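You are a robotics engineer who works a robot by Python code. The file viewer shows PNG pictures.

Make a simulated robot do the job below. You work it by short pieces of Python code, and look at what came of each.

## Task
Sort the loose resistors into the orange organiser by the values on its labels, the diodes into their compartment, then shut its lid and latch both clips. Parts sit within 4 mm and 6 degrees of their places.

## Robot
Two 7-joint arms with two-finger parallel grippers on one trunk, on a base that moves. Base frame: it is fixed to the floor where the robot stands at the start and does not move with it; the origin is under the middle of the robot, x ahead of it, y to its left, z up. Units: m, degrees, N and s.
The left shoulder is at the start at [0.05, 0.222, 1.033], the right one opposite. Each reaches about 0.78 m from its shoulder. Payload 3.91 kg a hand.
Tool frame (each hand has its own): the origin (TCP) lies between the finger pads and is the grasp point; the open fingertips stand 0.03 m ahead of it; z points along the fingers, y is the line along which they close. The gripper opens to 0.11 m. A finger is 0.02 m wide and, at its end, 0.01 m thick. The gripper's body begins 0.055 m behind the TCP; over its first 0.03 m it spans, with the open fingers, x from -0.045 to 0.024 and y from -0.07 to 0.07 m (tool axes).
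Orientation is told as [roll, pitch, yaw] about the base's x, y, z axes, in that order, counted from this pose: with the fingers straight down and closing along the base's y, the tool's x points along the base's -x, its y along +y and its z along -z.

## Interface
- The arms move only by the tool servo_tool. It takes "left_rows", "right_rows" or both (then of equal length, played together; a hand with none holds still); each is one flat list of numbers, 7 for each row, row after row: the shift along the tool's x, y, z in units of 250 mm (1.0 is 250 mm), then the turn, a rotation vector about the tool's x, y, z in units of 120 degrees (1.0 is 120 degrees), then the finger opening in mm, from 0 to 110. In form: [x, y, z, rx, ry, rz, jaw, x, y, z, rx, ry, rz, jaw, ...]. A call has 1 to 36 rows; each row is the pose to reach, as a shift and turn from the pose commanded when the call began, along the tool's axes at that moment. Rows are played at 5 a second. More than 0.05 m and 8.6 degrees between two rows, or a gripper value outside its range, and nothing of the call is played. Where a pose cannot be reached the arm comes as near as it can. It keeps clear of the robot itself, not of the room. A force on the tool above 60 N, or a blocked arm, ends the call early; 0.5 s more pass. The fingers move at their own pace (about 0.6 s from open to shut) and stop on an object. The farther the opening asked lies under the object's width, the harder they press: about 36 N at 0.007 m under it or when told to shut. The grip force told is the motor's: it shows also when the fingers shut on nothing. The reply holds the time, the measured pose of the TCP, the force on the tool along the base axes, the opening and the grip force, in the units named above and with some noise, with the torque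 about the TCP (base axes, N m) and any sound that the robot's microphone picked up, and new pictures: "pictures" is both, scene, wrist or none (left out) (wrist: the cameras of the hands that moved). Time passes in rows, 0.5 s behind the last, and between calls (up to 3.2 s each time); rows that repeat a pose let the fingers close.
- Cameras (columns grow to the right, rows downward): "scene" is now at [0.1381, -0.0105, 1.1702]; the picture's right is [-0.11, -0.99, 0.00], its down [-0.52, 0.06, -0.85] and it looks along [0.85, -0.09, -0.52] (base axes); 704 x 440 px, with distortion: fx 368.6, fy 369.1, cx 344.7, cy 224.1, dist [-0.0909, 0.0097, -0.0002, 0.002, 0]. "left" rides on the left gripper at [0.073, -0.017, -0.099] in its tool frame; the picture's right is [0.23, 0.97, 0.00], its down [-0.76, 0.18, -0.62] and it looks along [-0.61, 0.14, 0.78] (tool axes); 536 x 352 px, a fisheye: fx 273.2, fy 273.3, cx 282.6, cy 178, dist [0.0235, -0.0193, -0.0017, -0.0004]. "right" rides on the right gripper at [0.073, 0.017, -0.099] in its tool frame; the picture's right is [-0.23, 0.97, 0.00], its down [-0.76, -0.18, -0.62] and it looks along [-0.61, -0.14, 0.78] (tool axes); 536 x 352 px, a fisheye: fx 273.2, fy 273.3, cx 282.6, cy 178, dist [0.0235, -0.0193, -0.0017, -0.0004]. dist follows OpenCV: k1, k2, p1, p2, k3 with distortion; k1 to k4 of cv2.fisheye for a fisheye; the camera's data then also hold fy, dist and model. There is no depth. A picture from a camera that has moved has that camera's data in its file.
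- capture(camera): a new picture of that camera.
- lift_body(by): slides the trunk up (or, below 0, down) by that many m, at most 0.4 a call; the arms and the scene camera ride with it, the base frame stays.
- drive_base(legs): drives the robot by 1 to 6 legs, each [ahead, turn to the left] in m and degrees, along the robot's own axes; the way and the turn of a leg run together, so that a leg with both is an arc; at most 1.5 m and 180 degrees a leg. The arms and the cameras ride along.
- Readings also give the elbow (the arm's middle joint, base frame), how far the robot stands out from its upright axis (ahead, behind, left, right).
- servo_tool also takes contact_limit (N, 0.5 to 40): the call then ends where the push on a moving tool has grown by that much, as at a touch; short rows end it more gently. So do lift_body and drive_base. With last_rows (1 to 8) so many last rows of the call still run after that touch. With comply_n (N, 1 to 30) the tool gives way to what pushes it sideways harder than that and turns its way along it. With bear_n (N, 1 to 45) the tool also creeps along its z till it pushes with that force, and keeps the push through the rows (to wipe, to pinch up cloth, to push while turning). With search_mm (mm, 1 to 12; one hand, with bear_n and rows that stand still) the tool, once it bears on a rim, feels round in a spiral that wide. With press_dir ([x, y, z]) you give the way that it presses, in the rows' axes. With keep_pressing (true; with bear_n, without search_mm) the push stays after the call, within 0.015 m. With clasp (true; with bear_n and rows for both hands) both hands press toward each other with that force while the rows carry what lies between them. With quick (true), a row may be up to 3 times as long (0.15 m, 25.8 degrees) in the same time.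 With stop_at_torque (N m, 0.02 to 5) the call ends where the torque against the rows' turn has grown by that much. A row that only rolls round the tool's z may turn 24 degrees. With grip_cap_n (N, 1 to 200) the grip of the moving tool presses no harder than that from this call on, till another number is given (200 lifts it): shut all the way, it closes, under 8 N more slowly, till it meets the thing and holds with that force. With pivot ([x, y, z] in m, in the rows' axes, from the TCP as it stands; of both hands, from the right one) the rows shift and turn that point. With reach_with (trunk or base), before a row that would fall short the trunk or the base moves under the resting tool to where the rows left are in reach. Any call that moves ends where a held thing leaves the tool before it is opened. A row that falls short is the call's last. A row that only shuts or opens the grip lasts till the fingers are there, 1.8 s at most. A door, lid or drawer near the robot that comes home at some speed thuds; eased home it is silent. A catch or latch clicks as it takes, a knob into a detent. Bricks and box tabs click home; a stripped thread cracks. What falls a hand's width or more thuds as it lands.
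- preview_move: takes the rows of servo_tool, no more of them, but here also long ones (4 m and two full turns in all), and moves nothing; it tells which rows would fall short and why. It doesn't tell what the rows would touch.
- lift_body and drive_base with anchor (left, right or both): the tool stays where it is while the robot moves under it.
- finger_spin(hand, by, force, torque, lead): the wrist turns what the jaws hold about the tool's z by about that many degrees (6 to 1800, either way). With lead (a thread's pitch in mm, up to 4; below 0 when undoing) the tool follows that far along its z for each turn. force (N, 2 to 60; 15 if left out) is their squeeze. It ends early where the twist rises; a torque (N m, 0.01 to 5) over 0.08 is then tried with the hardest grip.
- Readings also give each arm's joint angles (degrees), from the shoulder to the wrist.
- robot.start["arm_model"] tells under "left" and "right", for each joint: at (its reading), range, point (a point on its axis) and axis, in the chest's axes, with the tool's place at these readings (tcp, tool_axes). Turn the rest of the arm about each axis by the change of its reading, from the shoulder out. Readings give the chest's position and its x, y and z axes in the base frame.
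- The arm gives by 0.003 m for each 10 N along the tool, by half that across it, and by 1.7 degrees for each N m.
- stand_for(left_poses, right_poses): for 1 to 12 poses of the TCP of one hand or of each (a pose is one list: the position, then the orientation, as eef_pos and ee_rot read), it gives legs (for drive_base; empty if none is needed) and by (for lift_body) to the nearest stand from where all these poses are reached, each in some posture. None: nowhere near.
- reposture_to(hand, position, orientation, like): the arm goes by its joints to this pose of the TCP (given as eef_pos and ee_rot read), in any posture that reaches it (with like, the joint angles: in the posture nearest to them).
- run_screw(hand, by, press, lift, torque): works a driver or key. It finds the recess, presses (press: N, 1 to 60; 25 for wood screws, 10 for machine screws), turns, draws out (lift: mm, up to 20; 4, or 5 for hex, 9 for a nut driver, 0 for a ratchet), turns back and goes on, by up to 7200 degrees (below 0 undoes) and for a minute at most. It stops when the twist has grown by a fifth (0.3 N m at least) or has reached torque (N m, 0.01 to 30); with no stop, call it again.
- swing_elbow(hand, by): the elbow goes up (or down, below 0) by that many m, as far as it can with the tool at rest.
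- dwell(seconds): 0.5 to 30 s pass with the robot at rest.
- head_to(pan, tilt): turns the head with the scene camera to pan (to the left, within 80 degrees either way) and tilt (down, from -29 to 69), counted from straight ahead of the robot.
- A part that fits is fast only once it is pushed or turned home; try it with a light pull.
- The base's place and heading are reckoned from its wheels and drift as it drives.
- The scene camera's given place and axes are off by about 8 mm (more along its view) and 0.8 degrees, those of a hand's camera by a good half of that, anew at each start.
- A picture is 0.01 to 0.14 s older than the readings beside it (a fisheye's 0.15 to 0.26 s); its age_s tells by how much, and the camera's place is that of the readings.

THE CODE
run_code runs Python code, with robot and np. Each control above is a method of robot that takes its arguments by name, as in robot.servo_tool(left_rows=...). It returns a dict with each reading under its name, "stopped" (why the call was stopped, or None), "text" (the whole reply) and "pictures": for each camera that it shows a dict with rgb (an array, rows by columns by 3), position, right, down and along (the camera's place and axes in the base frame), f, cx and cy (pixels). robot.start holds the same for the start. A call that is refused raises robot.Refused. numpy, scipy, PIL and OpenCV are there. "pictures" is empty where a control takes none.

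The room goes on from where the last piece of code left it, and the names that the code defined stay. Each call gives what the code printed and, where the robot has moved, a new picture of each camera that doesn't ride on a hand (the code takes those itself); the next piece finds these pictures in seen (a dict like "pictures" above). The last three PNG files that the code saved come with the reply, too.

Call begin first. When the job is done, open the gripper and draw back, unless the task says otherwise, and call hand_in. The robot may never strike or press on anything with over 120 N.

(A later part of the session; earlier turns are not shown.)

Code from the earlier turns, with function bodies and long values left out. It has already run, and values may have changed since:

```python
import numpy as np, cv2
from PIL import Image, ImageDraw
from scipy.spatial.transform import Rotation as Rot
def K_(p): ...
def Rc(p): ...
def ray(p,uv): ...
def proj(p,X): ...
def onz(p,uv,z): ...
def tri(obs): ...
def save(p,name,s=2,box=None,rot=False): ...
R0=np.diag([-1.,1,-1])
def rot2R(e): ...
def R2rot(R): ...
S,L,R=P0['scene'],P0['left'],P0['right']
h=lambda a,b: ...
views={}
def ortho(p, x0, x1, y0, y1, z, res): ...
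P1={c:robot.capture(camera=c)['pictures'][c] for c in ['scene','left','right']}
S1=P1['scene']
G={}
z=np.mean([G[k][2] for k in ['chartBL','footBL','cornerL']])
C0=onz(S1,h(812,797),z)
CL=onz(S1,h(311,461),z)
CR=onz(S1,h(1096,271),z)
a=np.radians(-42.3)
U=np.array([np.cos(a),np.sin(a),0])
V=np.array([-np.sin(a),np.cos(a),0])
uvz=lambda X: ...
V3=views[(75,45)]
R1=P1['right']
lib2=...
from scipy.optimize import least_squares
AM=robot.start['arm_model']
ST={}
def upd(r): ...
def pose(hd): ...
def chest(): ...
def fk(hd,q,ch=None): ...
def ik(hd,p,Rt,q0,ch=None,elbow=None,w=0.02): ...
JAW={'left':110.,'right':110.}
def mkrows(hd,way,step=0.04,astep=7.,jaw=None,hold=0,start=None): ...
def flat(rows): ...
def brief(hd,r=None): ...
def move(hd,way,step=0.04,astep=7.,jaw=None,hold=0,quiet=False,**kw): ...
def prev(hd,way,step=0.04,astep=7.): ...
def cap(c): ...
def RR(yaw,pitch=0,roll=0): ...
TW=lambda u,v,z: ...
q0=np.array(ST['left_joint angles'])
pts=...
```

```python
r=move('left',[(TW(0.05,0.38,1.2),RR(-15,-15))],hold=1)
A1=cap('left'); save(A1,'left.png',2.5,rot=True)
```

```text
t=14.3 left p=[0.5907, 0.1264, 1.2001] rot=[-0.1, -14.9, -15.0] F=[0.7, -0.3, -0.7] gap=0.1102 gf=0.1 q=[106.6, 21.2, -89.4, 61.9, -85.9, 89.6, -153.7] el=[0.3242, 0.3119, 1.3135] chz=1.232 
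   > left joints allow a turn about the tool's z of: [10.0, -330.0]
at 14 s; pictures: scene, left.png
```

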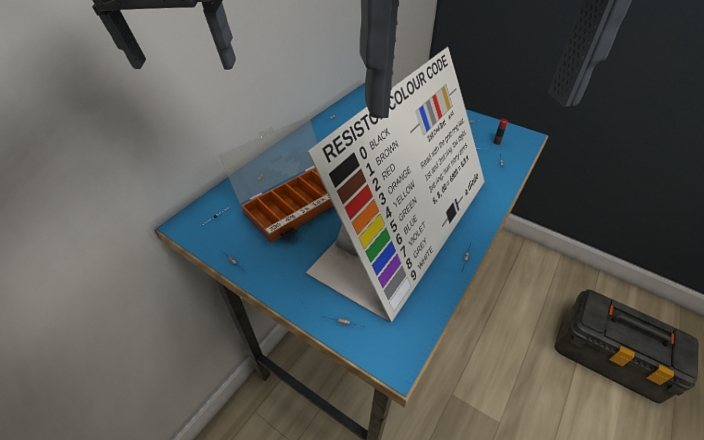

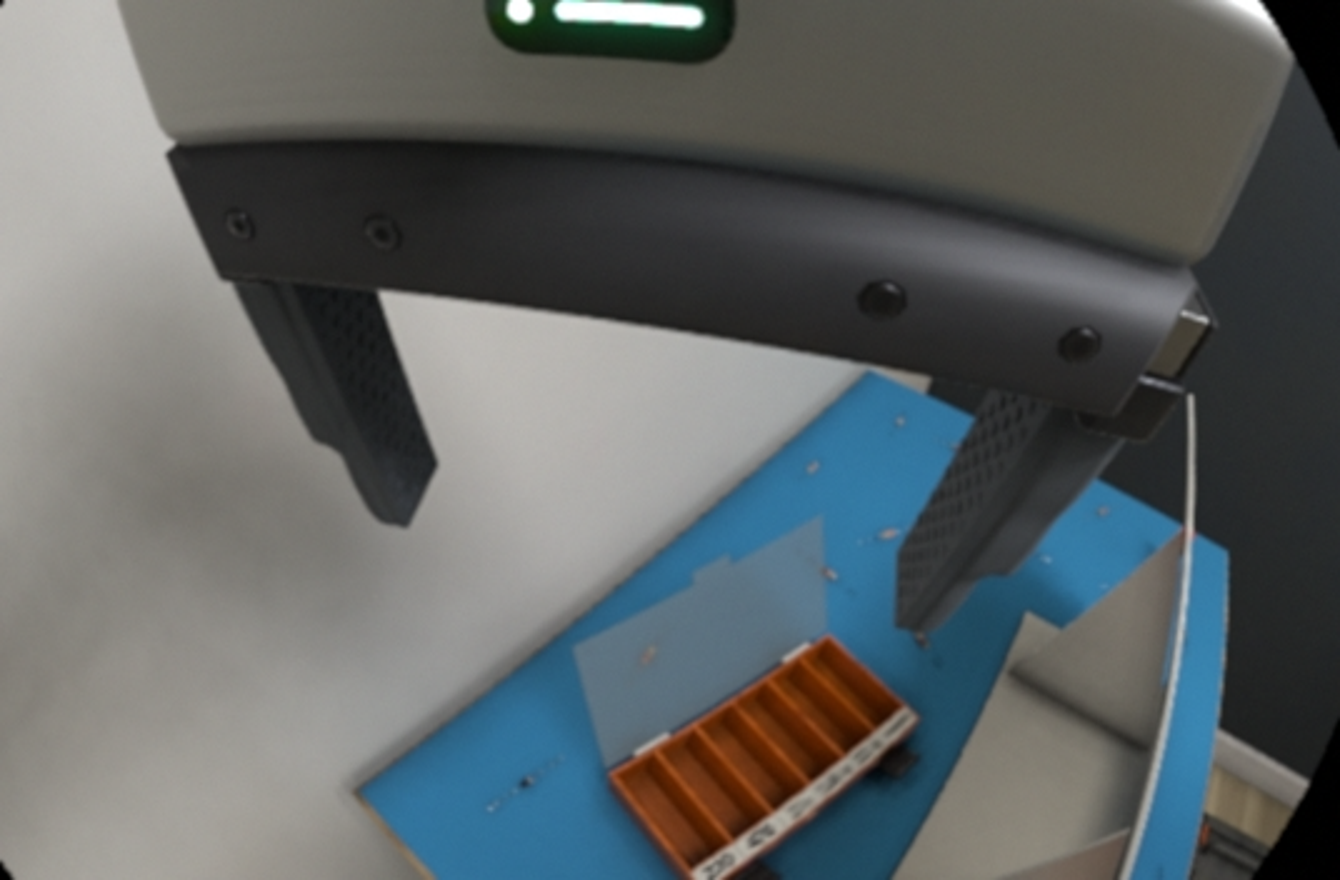

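```python
def orthoT(p,u0,u1,v0,v1,z,res):
    us=np.arange(u0,u1,res); vs=np.arange(v1,v0,-res)
    Uu,Vv=np.meshgrid(us,vs)
    X=C0*[1,1,0]+Uu.ravel()[:,None]*U+Vv.ravel()[:,None]*V+[0,0,z]
    uv=proj(p,X).astype(np.float32)
    return cv2.remap(p['rgb'],uv[:,0].reshape(Uu.shape),uv[:,1].reshape(Uu.shape),cv2.INTER_CUBIC)
def gridT(img,u0,u1,v0,v1,res,g=0.1):
    img=img.copy()
    for u in np.arange(np.ceil(u0/g)*g,u1,g):
        x=int(round((u-u0)/res)); cv2.line(img,(x,0),(x,12),(255,255,0),1); cv2.putText(img,f'{u:.2f}',(x+2,22),0,0.4,(255,255,0),1)
    for v in np.arange(np.ceil(v0/g)*g,v1,g):
        y=int(round((v1-v)/res)); cv2.line(img,(0,y),(12,y),(255,255,0),1); cv2.putText(img,f'{v:.2f}',(14,y+4),0,0.4,(255,255,0),1)
    return img
def showT(p,name,u0=-0.05,u1=0.9,v0=-0.05,v1=0.62,z=0.823,res=0.0007,g=0.1):
    Image.fromarray(gridT(orthoT(p,u0,u1,v0,v1,z,res),u0,u1,v0,v1,res,g)).save(name)
showT(A1,'o1.png')
r=move('left',[(TW(0.05,0.38,1.2),RR(-15,-25))],jaw=0,hold=3)
A2=cap('left'); showT(A2,'o2.png')
```

```text
t=15.6 left p=[0.589, 0.1224, 1.2001] rot=[-0.2, -25.1, -14.9] F=[0.5, 0.7, 0.8] gap=0.0 gf=27.5 q=[106.3, 27.9, -89.2, 75.5, -91.8, 80.6, -146.3] el=[0.3123, 0.3435, 1.3102] chz=1.232 
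   > left joints allow a turn about the tool's z of: [20.0, -320.0]
at 16 s; pictures: scene, o1.png, o2.png
```

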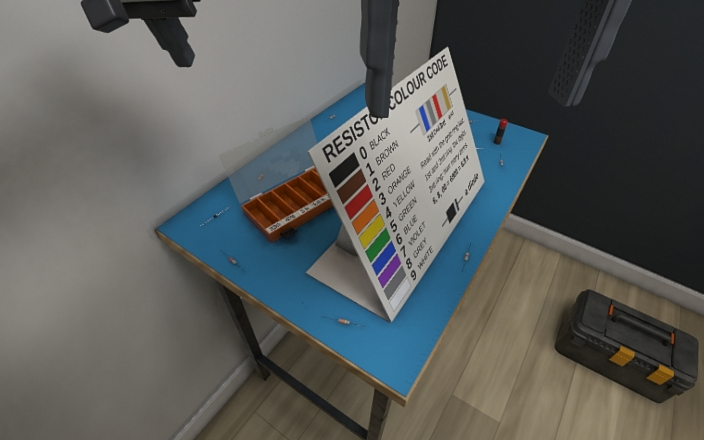

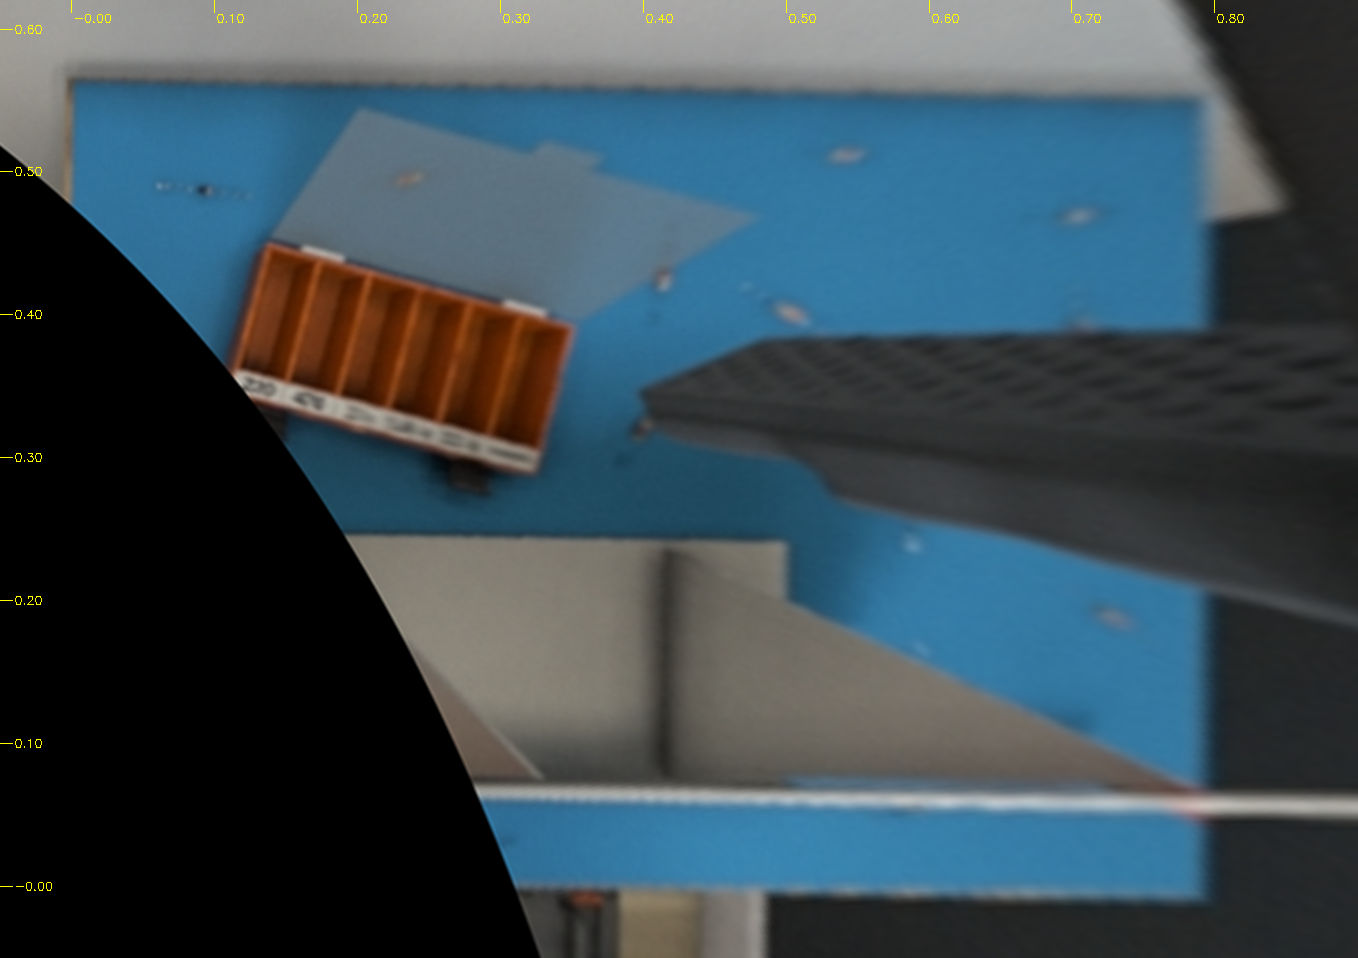

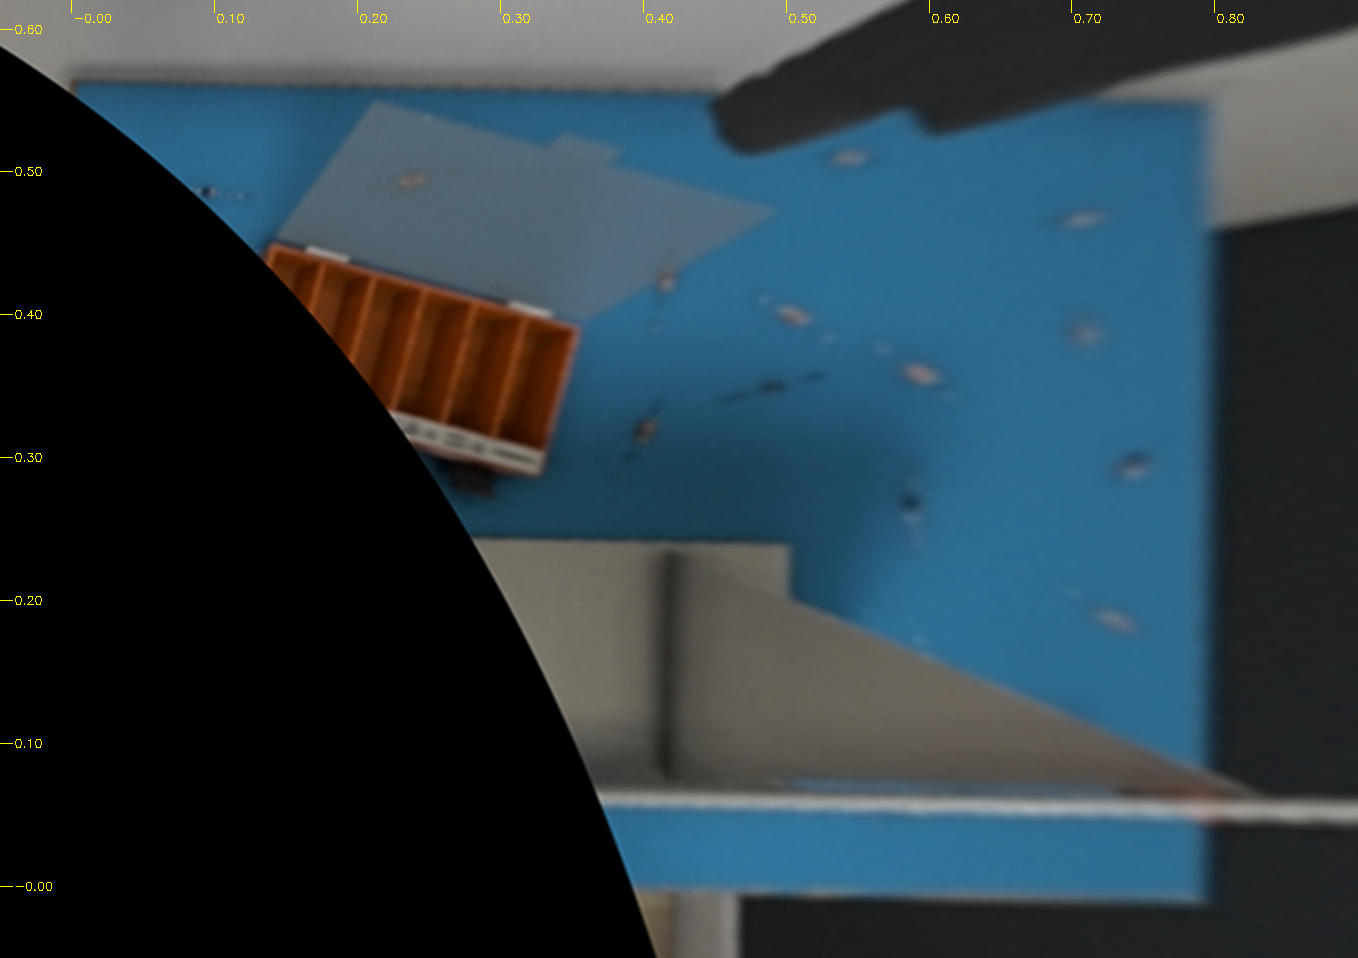

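```python
r=move('left',[(np.array([0.35,0.18,1.22]),RR(0,0))],jaw=110,hold=0)
r=upd(robot.head_to(pan=0,tilt=69)); D=r['pictures']['scene']; save(D,'scene.png')
r=move('left',[(np.array([0.30,0.25,1.15]),RR(150,0))],hold=2)
B=cap('left'); save(B,'left.png',2.5,rot=True)
```

```text
t=17.5 left p=[0.3509, 0.1793, 1.2219] rot=[0.0, -0.5, 0.2] F=[-0.6, -0.1, 1.2] gap=0.1101 gf=0.1 q=[117.7, 48.6, -86.1, 114.1, -63.0, 104.1, -110.1] el=[0.2385, 0.4341, 1.3309] chz=1.2319 
   > left joints allow a turn about the tool's z of: [60.0, -310.0]
t=23.7 left p=[0.2984, 0.2496, 1.1487] rot=[0.1, -0.1, 149.9] F=[-1.1, 0.4, -0.1] gap=0.1101 gf=0.1 q=[125.7, 70.0, -104.0, 132.7, -67.7, 96.4, 32.4] el=[0.1482, 0.4942, 1.2996] chz=1.2329 
   > left joints allow a turn about the tool's z of: [200.0, -140.0]
at 24 s; pictures: scene, scene.png, left.png
```

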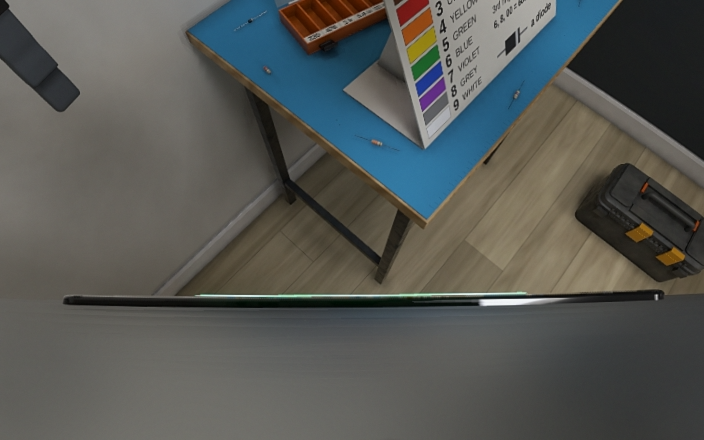

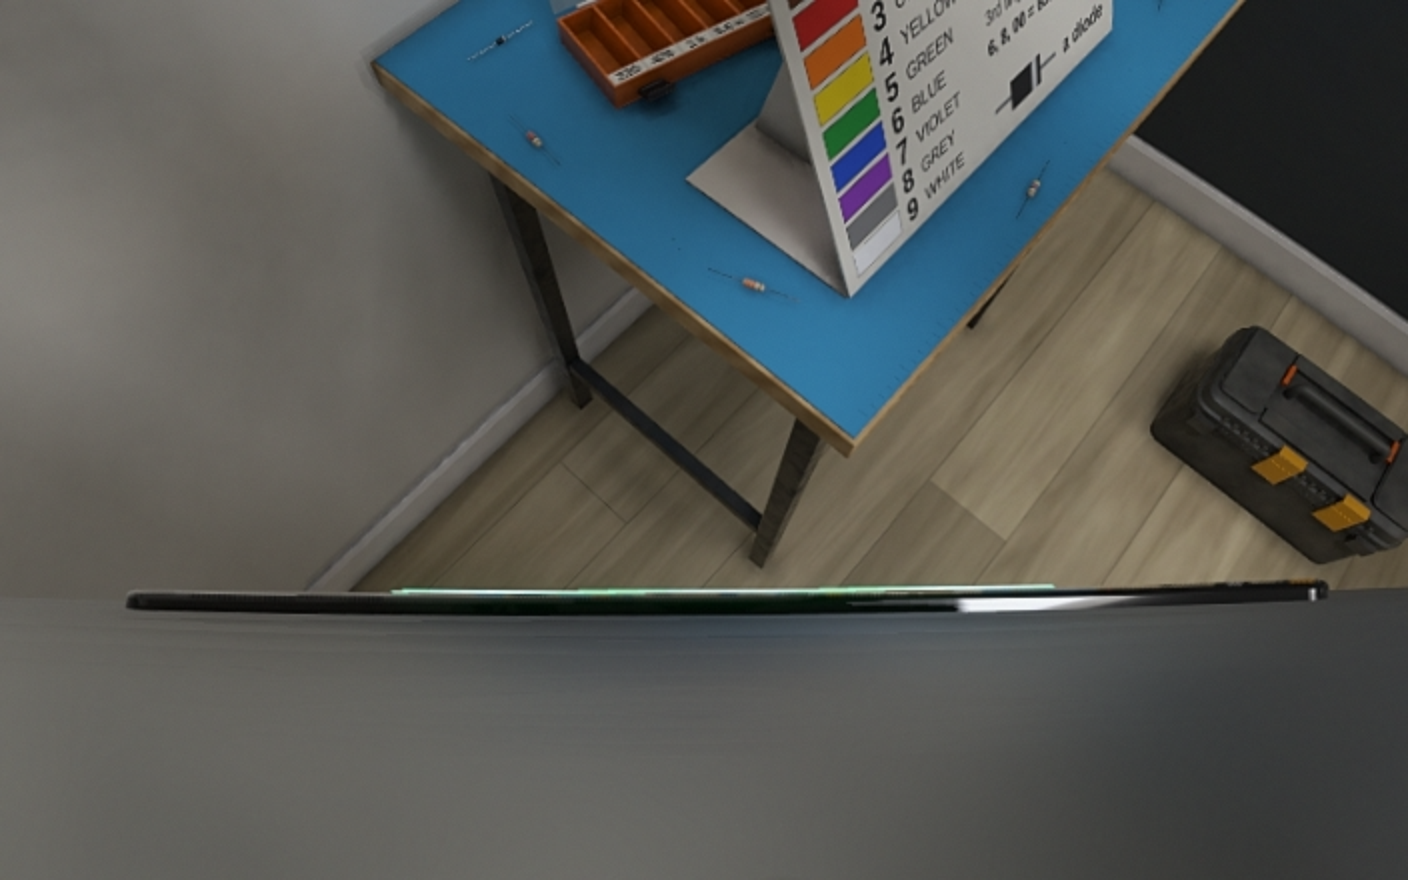

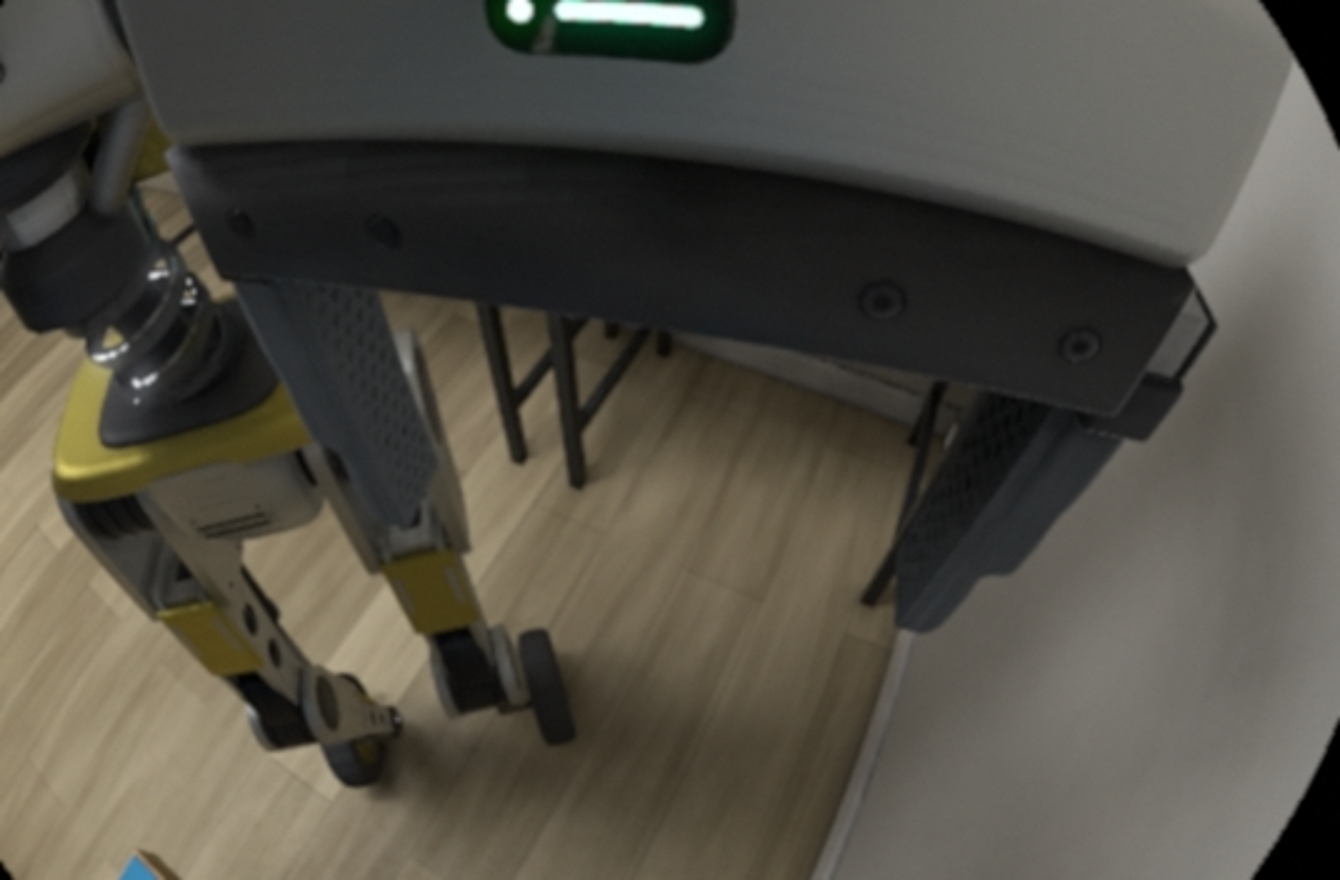

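```python
r=move('left',[(np.array([0.30,0.27,1.08]),RR(200,-30))],hold=2)
B2=cap('left'); save(B2,'left.png',2.5,rot=True)
un=lambda x,y,s=2.5:(536-x/s-0.5,352-y/s-0.5)
for k,uv in dict(wl=(555,740),wr=(360,785)).items(): print(k,onz(B,un(*uv),0.05))
print(ST['stands out'])
```

```text
t=26.0 left p=[0.3002, 0.2712, 1.0797] rot=[-0.2, -29.8, -159.9] F=[0.1, 0.0, 0.2] gap=0.1101 gf=0.0 q=[117.1, 67.1, -119.5, 114.9, -55.6, 95.2, 63.9] el=[0.1717, 0.4905, 1.2835] chz=1.2312 
   > left joints allow a turn about the tool's z of: [240.0, -110.0]
wl [0.0682 0.1802 0.05  ]
wr [ 0.0726 -0.1834  0.05  ]
[0.447, 0.293, 0.559, 0.438]
at 26 s; pictures: scene, left.png
```

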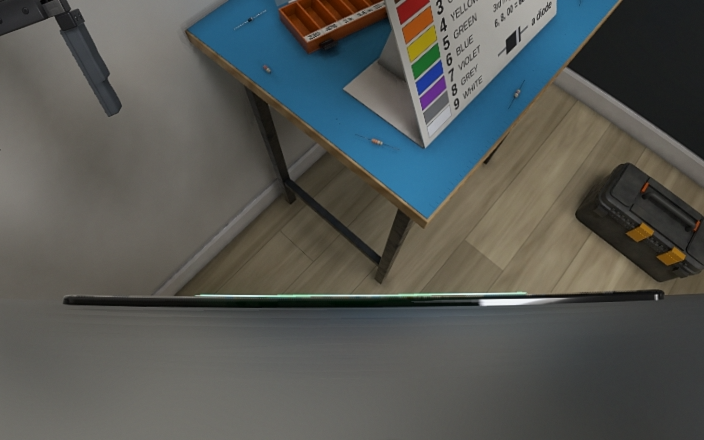

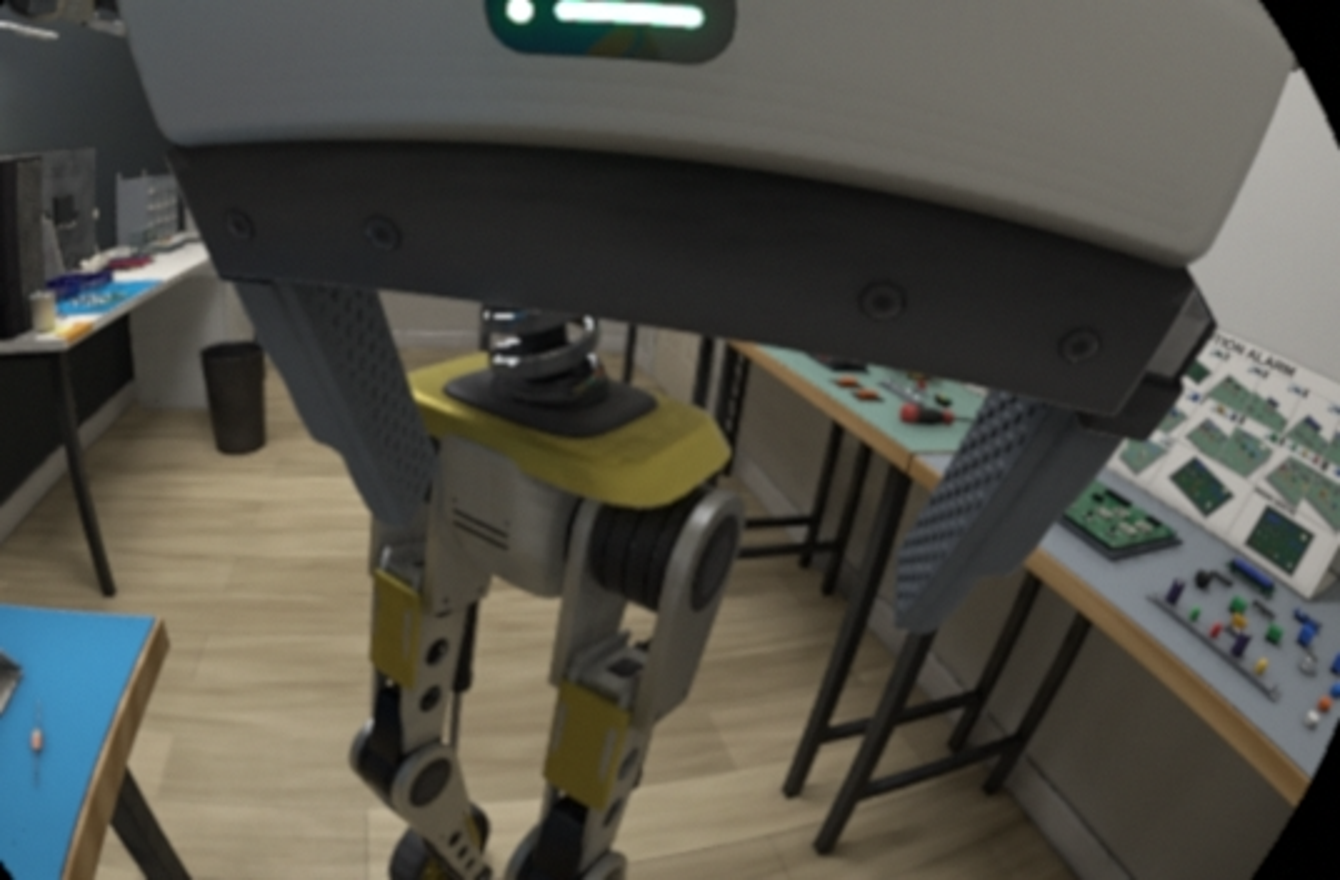

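```python
for k,(a,b) in dict(yr=((58,480),(408,385)),kneeR=((255,740),(352,750)),kneeL=((445,700),(510,880)),padL=((430,630),(555,785)),padLtop=((390,562),(565,688)),vent=((205,530),(455,522)),leg1=((578,487),(822,853)),leg2=((517,461),(792,795))).items():
    X,e=tri([(B,un(*a)),(B2,un(*b))]); print(k,X,e,uvz(X))
for k,uv in dict(e1=(730,343),e2=(908,455),e3=(1030,555),e4=(1310,780)).items(): print(k,uvz(onz(B2,un(*uv),0.82)))
for k,uv in dict(legFL=(760,568),legBL=(582,407),legFR=(972,328),tb=(1152,430),tb2=(1325,563)).items(): print(k,uvz(onz(D,h(*uv),0.0)))
for k,uv in dict(deskleg=(108,595),bin=(240,452)).items(): print(k,uvz(onz(B2,un(*uv),0.0)))
```

```text
yr [ 0.0399 -0.1045  0.9334] [10.0, 10.0] [-0.2028 -0.1596  0.9334]
kneeR [ 0.101  -0.1639  0.4828] [3.4, 3.4] [-0.1176 -0.1624  0.4828]
kneeL [0.0876 0.0755 0.4399] [3.1, 3.1] [-0.2886  0.0056  0.4399]
padL [0.0763 0.1122 0.6326] [2.3, 2.3] [-0.3217  0.0251  0.6326]
padLtop [0.0555 0.1044 0.7363] [0.5, 0.5] [-0.3318  0.0054  0.7363]
vent [ 0.0505 -0.0235  0.8386] [1.7, 1.7] [-0.2495 -0.0925  0.8386]
leg1 [-0.4484  0.3619  0.0446] [5.9, 5.9] [-0.8778 -0.1433  0.0446]
leg2 [-0.5811  0.2519  0.0131] [8.9, 8.9] [-0.902  -0.3139  0.0131]
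e1 [-0.8028 -0.7651  0.82  ]
e2 [-0.8371 -0.2429  0.82  ]
e3 [-0.8182  0.0115  0.82  ]
e4 [-0.841   0.4031  0.82  ]
legFL [0.066  0.0534 0.    ]
legBL [0.0745 0.5186 0.    ]
legFR [0.7451 0.0496 0.    ]
tb [ 0.8036 -0.3553  0.    ]
tb2 [ 0.8001 -0.7636  0.    ]
deskleg [ 0.7134 -1.1231  0.    ]
bin [ 0.5153 -2.0746  0.    ]
at 26 s; pictures: none, as the robot has not moved
```

```python
lib3=r'''
CH0=(np.zeros(3),np.eye(3))
def _rodr(a,t):
    K=np.array([[0,-a[2],a[1]],[a[2],0,-a[0]],[-a[1],a[0],0]]); return np.eye(3)+np.sin(t)*K+(1-np.cos(t))*K@K
_M={hd:(np.array(AM[hd]['point']),np.array(AM[hd]['axis'])/np.linalg.norm(AM[hd]['axis'],axis=1)[:,None],np.array(AM[hd]['at']),np.array(AM[hd]['tcp']),Rot.from_matrix(np.array(AM[hd]['tool_axes']).T).as_matrix(),np.array(AM[hd]['range'])) for hd in AM}
def fkj(hd,q,ch):
    P,A,at,tcp,TA,_=_M[hd]; Rm=ch[1].copy(); t=ch[0].copy(); pts=np.zeros((7,3)); ax=np.zeros((7,3))
    for i in range(7):
        pts[i]=Rm@P[i]+t; ax[i]=Rm@A[i]
        Ri=_rodr(A[i],np.radians(q[i]-at[i])); t=t+Rm@(P[i]-Ri@P[i]); Rm=Rm@Ri
    p=Rm@tcp+t
    J=np.vstack([np.cross(ax,p-pts).T,ax.T])
    return p,Rm@TA,pts,J
def fk(hd,q,ch=None):
    return fkj(hd,q,chest() if ch is None else ch)[:3]
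def dik(hd,q,p,Rt,ch,it=8):
    lo,hi=_M[hd][5].T; q=np.array(q,float)
    for _ in range(it):
        a,b,pts,J=fkj(hd,q,ch)
        e=np.r_[p-a,Rot.from_matrix(Rt@b.T).as_rotvec()]
        if np.linalg.norm(e)<1e-5: break
        W=np.diag([1,1,1,.25,.25,.25]); Jw=W@J
        dq=np.degrees(Jw.T@np.linalg.solve(Jw@Jw.T+1e-5*np.eye(6),W@e))
        dq*=min(1,15/np.abs(dq).max())
        q=np.clip(q+dq,lo,hi)
    a,b,pts,J=fkj(hd,q,ch)
    return q,np.linalg.norm(p-a)+0.2*np.linalg.norm(Rot.from_matrix(Rt@b.T).as_rotvec())
def simpath(hd,q,way,ch=None,step=0.02,astep=4.):
    ch=chest() if ch is None else ch
    pa,Ra,_=fk(hd,q,ch); out=[]
    for w in way:
        pb=np.array(w[0],float); Rb=Ra if (len(w)<2 or w[1] is None) else w[1]
        rv=Rot.from_matrix(Ra.T@Rb).as_rotvec()
        n=max(1,int(np.ceil(np.linalg.norm(pb-pa)/step)),int(np.ceil(np.degrees(np.linalg.norm(rv))/astep)))
        for i in range(1,n+1):
            s=i/n; q,e=dik(hd,q,pa+(pb-pa)*s,Ra@Rot.from_rotvec(rv*s).as_matrix(),ch); out.append((q,e))
        pa,Ra=pb,Rb
    return out
'''
open('lib3.py','w').write(lib3); exec(lib3)
qs=np.array([[112.4,37.7,-67.1,111.6,-57.1,115.0,-94.7],[106.6,21.2,-89.4,61.9,-85.9,89.6,-153.7],[106.3,27.9,-89.2,75.5,-91.8,80.6,-146.3],[117.7,48.6,-86.1,114.1,-63.0,104.1,-110.1],[125.7,70,-104,132.7,-67.7,96.4,32.4],[117.1,67.1,-119.5,114.9,-55.6,95.2,63.9]])
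for a,b in zip(qs[:-1],qs[1:]):
    p,Rt,pts=fk('left',b,CH0); o=simpath('left',a,[(p,Rt)],CH0)
    print(o[-1][0].round(1),b,(fk('left',o[-1][0],CH0)[2][3]-pts[3]).round(3))
```

```text
[ 100.5   20.5  -77.3   61.9  -95.7   95.6 -153.8] [ 106.6   21.2  -89.4   61.9  -85.9   89.6 -153.7] [ 0.007 -0.003 -0.025]
[ 106.4   27.9  -89.4   75.5  -91.7   80.5 -146.3] [ 106.3   27.9  -89.2   75.5  -91.8   80.6 -146.3] [-0.  0.  0.]
[ 116.6   48.5  -84.8  114.1  -63.4  104.7 -109.8] [ 117.7   48.6  -86.1  114.1  -63.   104.1 -110.1] [ 0.002 -0.    -0.003]
[ 127.1   69.9 -105.5  132.7  -67.5   95.9   32.2] [ 125.7   70.  -104.   132.7  -67.7   96.4   32.4] [-0.001 -0.     0.002]
[ 114.7   67.6 -116.6  114.9  -56.2   96.1   64.5] [ 117.1   67.1 -119.5  114.9  -55.6   95.2   63.9] [-0.     0.001 -0.005]
at 26 s; pictures: none, as the robot has not moved
```

```python
r=move('left',[(np.array([0.34,0.22,1.18]),RR(140,0)),(np.array([0.47,0.14,1.2]),RR(90,0))],jaw=20,hold=1)
r=upd(robot.head_to(pan=22,tilt=0)); H1=r['pictures']['scene']; pH1=pose('left')
def toolplane(p,ps,axis,rng=((-0.15,0.15),(-0.3,0.05)),res=0.0005):
    a=np.arange(*rng[0],res); b=np.arange(*rng[1],res); Aa,Bb=np.meshgrid(a,b)
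    X=ps[0]+Aa.ravel()[:,None]*ps[1][:,axis]+Bb.ravel()[:,None]*ps[1][:,2]
    uv=proj(p,X).astype(np.float32)
    img=cv2.remap(p['rgb'],uv[:,0].reshape(Aa.shape),uv[:,1].reshape(Aa.shape),cv2.INTER_CUBIC)
    img=np.clip(img*1.6,0,255).astype(np.uint8)
    for x in np.arange(-0.15,0.15,0.05):
        i=int((x-rng[0][0])/res); cv2.line(img,(i,0),(i,img.shape[0]),(255,255,0),1); cv2.putText(img,f'{x:.2f}',(i+2,12),0,0.4,(255,0,0),1)
    for x in np.arange(-0.3,0.05,0.05):
        i=int((x-rng[1][0])/res); cv2.line(img,(0,i),(img.shape[1],i),(255,255,0),1); cv2.putText(img,f'{x:.2f}',(2,i-2),0,0.4,(255,0,0),1)
    return img
r=move('left',[(np.array([0.47,0.14,1.2]),RR(112,0))],hold=2); H1=cap('scene'); pH1=pose('left')
r=move('left',[(np.array([0.47,0.14,1.2]),RR(22,0))],hold=2); H2=cap('scene'); pH2=pose('left')
Image.fromarray(np.hstack([toolplane(H1,pH1,0),toolplane(H2,pH2,1)])).save('hand.png')
```

```text
t=30.2 left p=[0.4704, 0.1418, 1.1989] rot=[0.1, 0.0, 89.8] F=[-0.1, 0.0, -0.7] gap=0.02 gf=0.2 q=[114.6, 31.7, -96.4, 86.1, -69.5, 98.0, -35.5] el=[0.2912, 0.3603, 1.3432] chz=1.2339 
   > left joints allow a turn about the tool's z of: [140.0, -230.0]
t=33.3 left p=[0.4709, 0.1381, 1.2003] rot=[0.1, 0.2, 112.1] F=[-0.1, -0.7, -0.3] gap=0.02 gf=0.1 q=[116.8, 31.1, -99.2, 85.8, -67.5, 96.5, -13.8] el=[0.2907, 0.3576, 1.3505] chz=1.2335 
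   > left joints allow a turn about the tool's z of: [160.0, -200.0]
t=36.4 left p=[0.4693, 0.1396, 1.1992] rot=[-0.1, 0.1, 21.9] F=[-0.2, -0.1, -0.3] gap=0.02 gf=0.0 q=[111.0, 32.0, -90.8, 86.4, -72.6, 101.2, -102.1] el=[0.2959, 0.364, 1.3277] chz=1.2344 
   > left joints allow a turn about the tool's z of: [70.0, -290.0]
at 36 s; pictures: scene, hand.png
```

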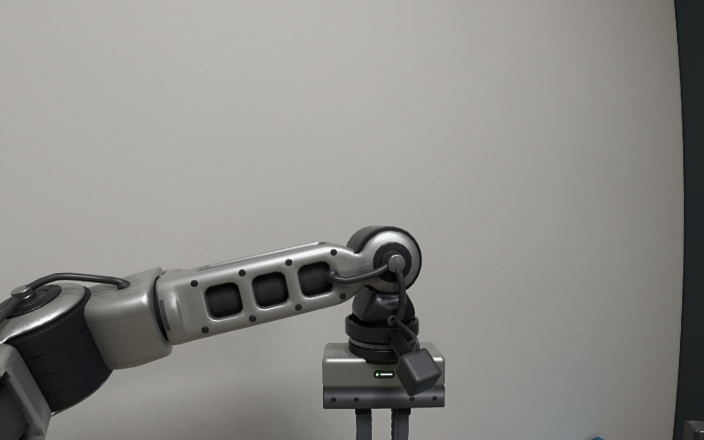

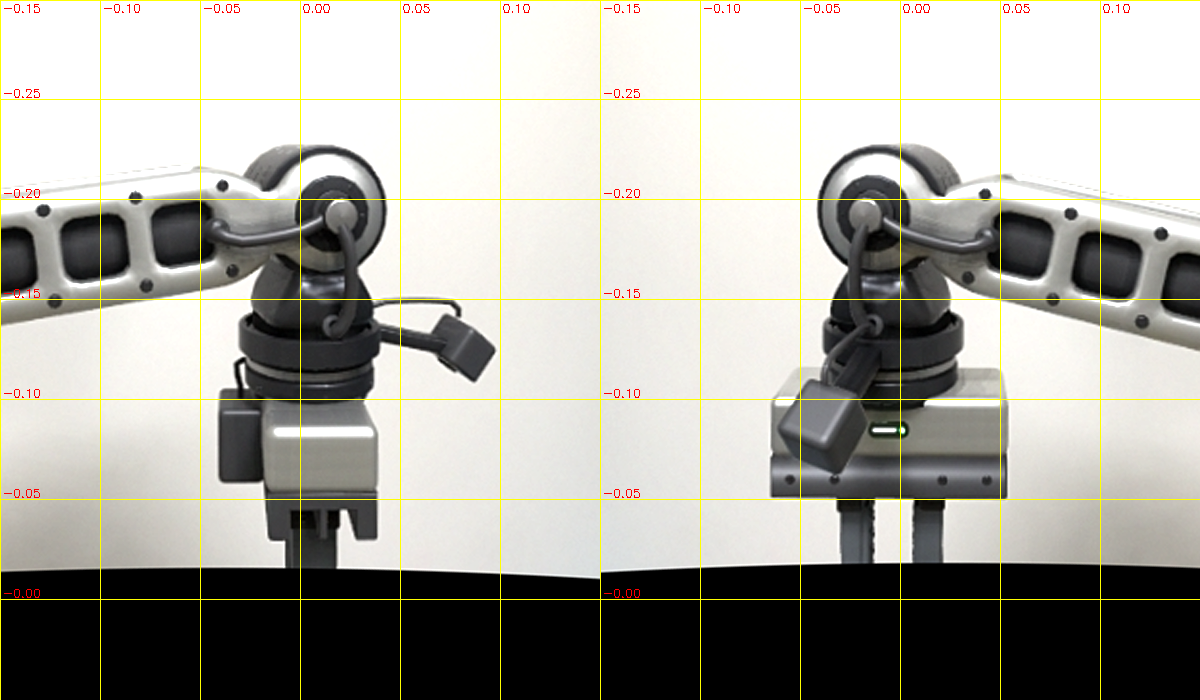

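```python
lib4=r'''
TF={'C':C0*[1,1,0],'a':-42.3}
def TR(): return Rot.from_euler('z',TF['a'],degrees=True).as_matrix()
def TW(u,v=None,z=None):
    X=np.array(u,float) if v is None else np.array([u,v,z],float)
    return X@TR().T+TF['C']
def WT(X): return (np.array(X,float)-TF['C'])@TR()
def Rt_(yaw,pitch=0,roll=0):
    # tool orientation in table frame: yaw of the tool's -x; pitch<0: fingers point toward -x side (away from camera); roll about tool x
    return Rot.from_euler('ZYX',[yaw,pitch,roll],degrees=True).as_matrix()@R0
def RT(yaw,pitch=0,roll=0): return TR()@Rt_(yaw,pitch,roll)
def chT(u,v,hdg,z): return (np.array([u,v,z]),Rot.from_euler('z',hdg,degrees=True).as_matrix())
def chnow():
    p,R_=chest(); return (WT(p),TR().T@R_)
def handpts(hd,jaw=20):
    S=[]; sg=-1 if hd=='left' else 1
    j=jaw/2000
    for s in(-1,1):
        for z in (0.025,0.01,-0.01,-0.03,-0.05):
            for x in(-0.005,0.005): S.append((x,s*(j+0.005),z,0.005 if z>0 else 0.008))
    w=max(0.055,j+0.017)
    for y in np.linspace(-w+0.008,w-0.008,8):
        for x in(-0.016,0.016):
            for z in(-0.063,-0.085,-0.105): S.append((x,y,z,0.008))
    for y in(-0.025,0,0.025):
        for z in(-0.07,-0.1): S.append((-0.037,y,z,0.009))
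    S+=[(0,0,-0.13,0.038),(0,0,-0.16,0.036),(0.078,sg*0.019,-0.11,0.023),(0.05,sg*0.012,-0.13,0.014)]
    return np.array(S)
def spheres(hd,q,ch,jaw=20):
    p,R_,pts=fk(hd,q,ch); H=handpts(hd,jaw)
    C=[H[:,:3]@R_.T+p]; r=[H[:,3]]; n=['finger']*20+['hand']*(len(H)-22)+['cam']*2
    sh,el,wr=pts[1],pts[3],pts[5]
    for s in np.linspace(0,1,7): C.append([sh+(el-sh)*s]); r.append([0.07]); n.append('upper' if s<1 else 'elbow')
    for s in np.linspace(0.1,1,10): C.append([el+(wr-el)*s]); r.append([0.058 if s<0.35 else 0.045]); n.append('fore')
    return np.vstack(C),np.concatenate(r),n
def dbox(P,lo,hi):
    d=np.maximum(lo-P,P-hi); return np.linalg.norm(np.maximum(d,0),axis=1)+np.minimum(d.max(1),0)
ENV=dict(zt=0.82,wall=0.572,ch_u=(0.088,0.512),ch_b=0.068,ch_t=(0.218,1.097),ribs=(0.18,0.42),
  box_c=(0.228,0.368),box_a=-14.,box_L=0.215,box_D=0.108,box_H=0.032,lid=110.,cap=(0.69,0.10))
def boxT():
    return np.array([*ENV['box_c'],ENV['zt']]),Rot.from_euler('z',ENV['box_a'],degrees=True).as_matrix()
def obst(P):
    E=ENV; o={}
    o['wall']=E['wall']-P[:,1]
    o['table']=dbox(P,np.array([0,0,E['zt']-0.03]),np.array([0.8,0.565,E['zt']]))
    b=np.array([0,E['ch_b'],E['zt']]); d=np.array([0,E['ch_t'][0],E['ch_t'][1]])-b; Lc=np.linalg.norm(d); d/=Lc; nrm=np.cross([1,0,0],d)
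    Q=np.c_[P[:,0],(P-b)@d,(P-b)@nrm]
    o['chart']=dbox(Q,np.array([E['ch_u'][0],0,-0.006]),np.array([E['ch_u'][1],Lc,0.002]))
    rr=[]
    for u in E['ribs']:
        a=dbox(P,np.array([u-0.004,0.07,E['zt']]),np.array([u+0.004,0.242,1.07])); rr.append(np.maximum(a,Q[:,2]))
    o['rib']=np.minimum(*rr)
    o['cap']=dbox(P,np.array([E['cap'][0]-0.013,E['cap'][1]-0.013,0.8]),np.array([E['cap'][0]+0.013,E['cap'][1]+0.013,0.905]))
    c,Rb=boxT(); Q=(P-c)@Rb
    o['box']=dbox(Q,np.array([-E['box_L']/2,-E['box_D']/2,0]),np.array([E['box_L']/2,E['box_D']/2,E['box_H']]))
    a=np.radians(E['lid']); d=np.array([0,-np.cos(a),np.sin(a)]); nrm=np.cross([1,0,0],d); Q2=Q-[0,E['box_D']/2,E['box_H']]
    o['lid']=dbox(np.c_[Q2[:,0],Q2@d,Q2@nrm],np.array([-E['box_L']/2,0,-0.002]),np.array([E['box_L']/2,E['box_D']+0.008,0.002]))
    o['bench']=dbox(P,np.array([-1.5,-2,0]),np.array([-0.81,0.6,0.9]))
    return o
def clear(hd,q,ch,jaw=20,skip=(('finger','table'),('finger','box'))):
    C,r,n=spheres(hd,q,ch,jaw); n=np.array(n); o=obst(C); out={}
    for k,d in o.items():
        d=d-r
        for nm in set(n):
            if (nm,k) in skip: continue
            out[(str(nm),k)]=float(d[n==nm].min())
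    return out
def worst(c,k=3): return ' '.join(f'{a[0]}-{a[1]}:{v*1000:.0f}' for a,v in sorted(c.items(),key=lambda t:t[1])[:k])
def swik(hd,p,R_,ch,sw,branch=-1):
    # swivel: 0 elbow down, 90 out, 180 up
    sg=1 if hd=='left' else -1
    sh=ch[0]+ch[1]@np.array([0.05,sg*0.2222,0]); wr=p-0.19*R_[:,2]
    d=wr-sh; L=np.linalg.norm(d); d/=L
    dn=np.array([0,0,-1.]); dn=dn-d*(dn@d); dn/=np.linalg.norm(dn); out=sg*np.cross(d,dn)
    a=(0.298**2-0.289**2+L*L)/(2*L); hh=np.sqrt(max(0.298**2-a*a,1e-4))
    el=sh+a*d+hh*(np.cos(np.radians(sw))*dn+np.sin(np.radians(sw))*out)
    lo,hi=_M[hd][5].T; best=None
    def f(q):
        a_,b_,pts=fk(hd,q,ch)
        return np.r_[(a_-p)*100,Rot.from_matrix(R_.T@b_).as_rotvec()*20,(pts[3]-el)*5]
    dl=ch[1].T@(el-sh)
    j1=np.degrees(np.arctan2(dl[0],-dl[2])); j2=np.degrees(np.arcsin(np.clip(sg*dl[1]/0.298,-1,1)))
    for j3,j5,j7 in [(-sw,sw*0.8,0),(-sw,sw*0.8,100),(-sw,sw*0.8,-100),(0,0,0),(-90,90,0),(0,90,0)]:
        q0=np.array([j1,j2,j3,70,j5 if branch<0 else j5-170,branch*70,j7],float)
        l2=lo+3;h2=hi-3
        if branch<0: h2[5]=-1
        else: l2[5]=1
        s=least_squares(f,np.clip(q0,l2+.1,h2-.1),bounds=(l2,h2),max_nfev=60)
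        if best is None or s.cost<best.cost: best=s
        if s.cost<0.002: break
    a_,b_,pts=fk(hd,best.x,ch)
    return best.x,np.linalg.norm(a_-p)+0.2*np.linalg.norm(Rot.from_matrix(R_.T@b_).as_rotvec())
def BX(x,y,z):
    c,Rb=boxT(); return c+Rb@np.array([x,y,z])
'''
open('lib4.py','w').write(lib4); exec(lib4)
for st in [(-0.2,0.12,0,1.23),(-0.16,0.12,0,1.15),(-0.18,0.08,10,1.2)]:
    ch=chT(*st); print(st)
    for nm,p,R_ in [('c1',BX(-0.088,0.005,0.033),Rt_(76)),('c1hi',BX(-0.088,-0.02,0.12),Rt_(76)),('c6',BX(0.088,0.005,0.033),Rt_(76)),('p2',np.array([0.035,0.377,0.851]),Rt_(80)),('p3',np.array([0.093,0.487,0.851]),Rt_(-5)),('p5',np.array([0.415,0.423,0.851]),Rt_(85)),('p6',np.array([0.40,0.32,0.851]),Rt_(60))]:
        q,e=swik('left',p,R_,ch,35)
        print('  ',nm,q.round(0),round(e,3),worst(clear('left',q,ch),4))
```

```text
(-0.2, 0.12, 0, 1.23)
   c1 [   2.   29.  -10.  114.   31. -108.   97.] 0.0 elbow-wall:18 hand-lid:25 finger-lid:35 fore-wall:39
   c1hi [  18.   46.  -25.  125.   54. -112.  121.] 0.001 elbow-wall:-47 fore-wall:-17 upper-wall:-13 cam-rib:38
   c6 [ 38.  20. -29.  71.  33. -98.  95.] 0.0 hand-lid:25 finger-lid:35 fore-lid:43 hand-box:56
   p2 [ -21.   28.   -5.  134.   25. -106.  103.] 0.0 elbow-wall:22 fore-wall:44 upper-wall:45 hand-box:63
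   p3 [ -12.   27.   14.  117.   30. -108.   -4.] 0.0 hand-lid:7 elbow-wall:22 hand-wall:29 fore-wall:32
   p5 [ 68.   5.  36.   8. -32. -73.  75.] 0.015 hand-lid:0 finger-lid:32 fore-lid:49 hand-box:58
   p6 [ 62.   4. -36.  23.  33. -81.  69.] 0.0 cam-rib:16 hand-rib:34 fore-rib:35 hand-lid:49
(-0.16, 0.12, 0, 1.15)
   c1 [   4.   47.  -13.  131.   52. -112.  116.] 0.001 elbow-wall:-55 fore-wall:-27 upper-wall:-19 hand-lid:24
   c1hi [  32.   60.  -30.  137.   76. -112.  137.] 0.001 elbow-wall:-93 fore-wall:-58 upper-wall:-51 cam-rib:38
   c6 [  38.   27.  -29.   91.   42. -112.  105.] 0.0 fore-lid:-13 elbow-lid:6 hand-lid:25 elbow-wall:32
   p2 [ -14.   47.   -7.  141.   52. -112.  123.] 0.053 elbow-wall:-57 fore-wall:-28 upper-wall:-21 hand-box:33
   p3 [ -22.   43.   21.  133.   51. -112.   11.] 0.001 elbow-wall:-47 fore-wall:-29 upper-wall:-12 hand-lid:7
   p5 [  55.   22.  -27.   53.   35. -101.   92.] 0.0 elbow-lid:-10 fore-lid:1 hand-lid:9 upper-lid:34
   p6 [  53.   15.  -33.   62.   35. -104.   81.] 0.0 elbow-lid:10 cam-rib:16 fore-lid:26 hand-rib:34
(-0.18, 0.08, 10, 1.2)
   c1 [  12.   30.  -17.  112.   35. -112.   93.] 0.0 hand-lid:25 finger-lid:35 elbow-wall:39 cam-rib:56
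   c1hi [  33.   47.  -36.  122.   61. -112.  117.] 0.001 elbow-wall:-33 fore-wall:-4 upper-wall:5 cam-rib:38
   c6 [  45.   15.  -34.   67.   34. -100.   90.] 0.0 hand-lid:25 finger-lid:35 fore-lid:53 hand-box:56
   p2 [ -11.   33.   -8.  133.   32. -112.   99.] 0.0 elbow-wall:45 hand-box:63 fore-wall:65 upper-wall:70
   p3 [  -1.   32.    6.  113.   35. -112.   -7.] 0.0 hand-lid:7 hand-wall:29 elbow-wall:35 finger-lid:37
   p5 [ 71.  -1.  31.   8. -30. -74.  72.] 0.031 hand-lid:-5 finger-lid:22 fore-lid:45 hand-box:56
   p6 [ 71.  -5. -48.   8.  44. -77.  62.] 0.005 cam-rib:19 fore-rib:22 elbow-chart:25 upper-chart:30
at 36 s; pictures: none, as the robot has not moved
```

```python
PARTS={1:(0.05,0.14,109),2:(0.035,0.377,80),3:(0.093,0.487,175),4:(0.237,0.494,20),5:(0.415,0.423,80),6:(0.40,0.32,60),7:(0.49,0.349,15),8:(0.504,0.40,150),9:(0.543,0.51,10),10:(0.594,0.358,155),11:(0.587,0.268,90),12:(0.707,0.467,10),13:(0.71,0.386,95),14:(0.743,0.293,70),15:(0.73,0.186,150),16:(0.60,0.13,90),17:(0.60,0.06,25),18:(0.29,0.025,15)}
def evalstand(st,sw,ids,hd='right'):
    ch=chT(*st); print(st,sw,'shoulder',(ch[0]+ch[1]@[0.05,-0.222,0]).round(3))
    T=[('c1',BX(-0.088,0.005,0.033),Rt_(76)),('c1hi',BX(-0.088,-0.02,0.12),Rt_(76)),('c6',BX(0.088,0.005,0.033),Rt_(76))]+[(f'p{i}',np.array([*PARTS[i][:2],0.851]),Rt_(PARTS[i][2])) for i in ids]
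    for nm,p,R_ in T:
        q,e=swik(hd,p,R_,ch,sw)
        print('  ',nm,q.round(0),round(e,3),worst(clear(hd,q,ch),4))
evalstand((0.40,-0.23,150,1.235),130,[5,6,7,8,9,10,11,12,13,14,15,16,17,18])
evalstand((-0.24,0.25,55,1.235),110,[1,2,3,5,6,7,8])
```

```text
(0.4, -0.23, 150, 1.235) 130 shoulder [ 0.468 -0.013  1.235]
   c1 [  84.   39. -130.   46.  120.  -56.   74.] 0.0 hand-lid:25 upper-chart:34 finger-lid:35 fore-chart:35
   c1hi [ 102.   43. -139.   65.  119.  -59.   84.] 0.0 cam-chart:64 cam-rib:72 finger-lid:79 hand-lid:80
   c6 [ 101.   71. -144.   91.   94.  -47.   90.] 0.0 hand-lid:25 finger-lid:35 fore-rib:54 hand-box:56
   p5 [ 101.   83. -144.   78.  103.  -48.   60.] 0.0 hand-lid:7 finger-lid:41 fore-lid:55 cam-lid:57
   p6 [-33.  98. -14. 104.  84. -42. 108.] 0.0 fore-rib:24 hand-rib:34 fore-chart:35 hand-lid:49
   p7 [  54.  101. -101.   99.   90.  -42.  133.] 0.0 fore-chart:47 cam-lid:75 hand-rib:77 fore-rib:80
   p8 [  54.   97. -100.   85.  101.  -45.  -17.] 0.0 fore-chart:75 hand-table:86 upper-chart:98 hand-lid:101
   p9 [ 44.  81. -88.  41. 122. -58.  91.] 0.0 hand-wall:5 fore-wall:17 cam-wall:34 upper-chart:36
   p10 [  76.  112. -123.   92.   96.  -44.  -30.] 0.0 hand-table:86 fore-chart:94 cam-table:118 upper-chart:135
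   p11 [  76.  123. -127.  112.   76.  -42.   52.] 0.0 cam-chart:43 fore-chart:53 hand-chart:73 hand-table:86
   p12 [-50.  77.   7.  36. 123. -59.  70.] 0.0 hand-wall:48 fore-wall:60 upper-chart:71 cam-wall:77
   p13 [  88.  117. -134.   69.  110.  -49.   -1.] 0.0 hand-table:86 cam-table:118 upper-chart:137 hand-wall:138
   p14 [  84.  133. -131.   86.  100.  -45.   27.] 0.0 hand-table:86 cam-cap:103 cam-table:118 hand-cap:159
   p15 [  74.  144. -137.  107.   88.  -32.  -42.] 0.0 hand-cap:23 finger-cap:54 cam-cap:80 hand-table:86
   p16 [  80.  144. -143.  132.   47.  -44.   63.] 0.0 hand-cap:23 hand-chart:33 finger-cap:55 fore-chart:55
   p17 [-63. -20.  52. 138.  38. -84.  76.] 0.009 hand-cap:37 hand-chart:46 cam-chart:57 finger-cap:67
   p18 [  90.   33. -144.  134.   47.  -54. -110.] 0.0 fore-chart:19 finger-chart:21 hand-chart:29 upper-chart:56
(-0.24, 0.25, 55, 1.235) 110 shoulder [-0.029  0.164  1.235]
   c1 [  83.   53. -123.  116.   67.  -58.   49.] 0.0 fore-chart:7 hand-lid:25 fore-rib:29 finger-lid:35
   c1hi [ 104.   61. -131.  130.   76.  -64.   49.] 0.0 fore-chart:60 cam-chart:64 fore-rib:71 cam-rib:72
   c6 [  76.   68. -109.   92.   83.  -58.    6.] 0.0 fore-chart:-18 hand-lid:25 finger-lid:35 hand-box:56
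   p1 [-63.  14.  20. 141.  27. -82. -55.] 0.028 hand-chart:-14 fore-chart:-5 finger-chart:21 cam-chart:39
   p2 [  84.   38. -131.  127.   55.  -59.   76.] 0.0 fore-chart:35 fore-rib:39 elbow-chart:40 upper-chart:40
   p3 [  84.   32. -122.  103.   76.  -58.  -44.] 0.0 cam-lid:-9 hand-lid:18 hand-wall:29 finger-lid:37
   p5 [  74.   46. -104.   49.   99.  -63.  -23.] 0.0 elbow-chart:1 fore-chart:3 hand-lid:7 upper-chart:12
   p6 [  70.   67. -100.   72.   91.  -60.    1.] 0.0 fore-chart:-31 fore-rib:12 hand-rib:34 hand-lid:49
   p7 [ 68.  42. -98.  18. 107. -68.  14.] 0.0 elbow-chart:-19 fore-chart:-12 upper-chart:-8 upper-rib:21
   p8 [  65.   32.  -38.    8.   50.  -70. -123.] 0.029 upper-chart:0 elbow-chart:0 upper-rib:16 fore-chart:17
at 36 s; pictures: none, as the robot has not moved
```

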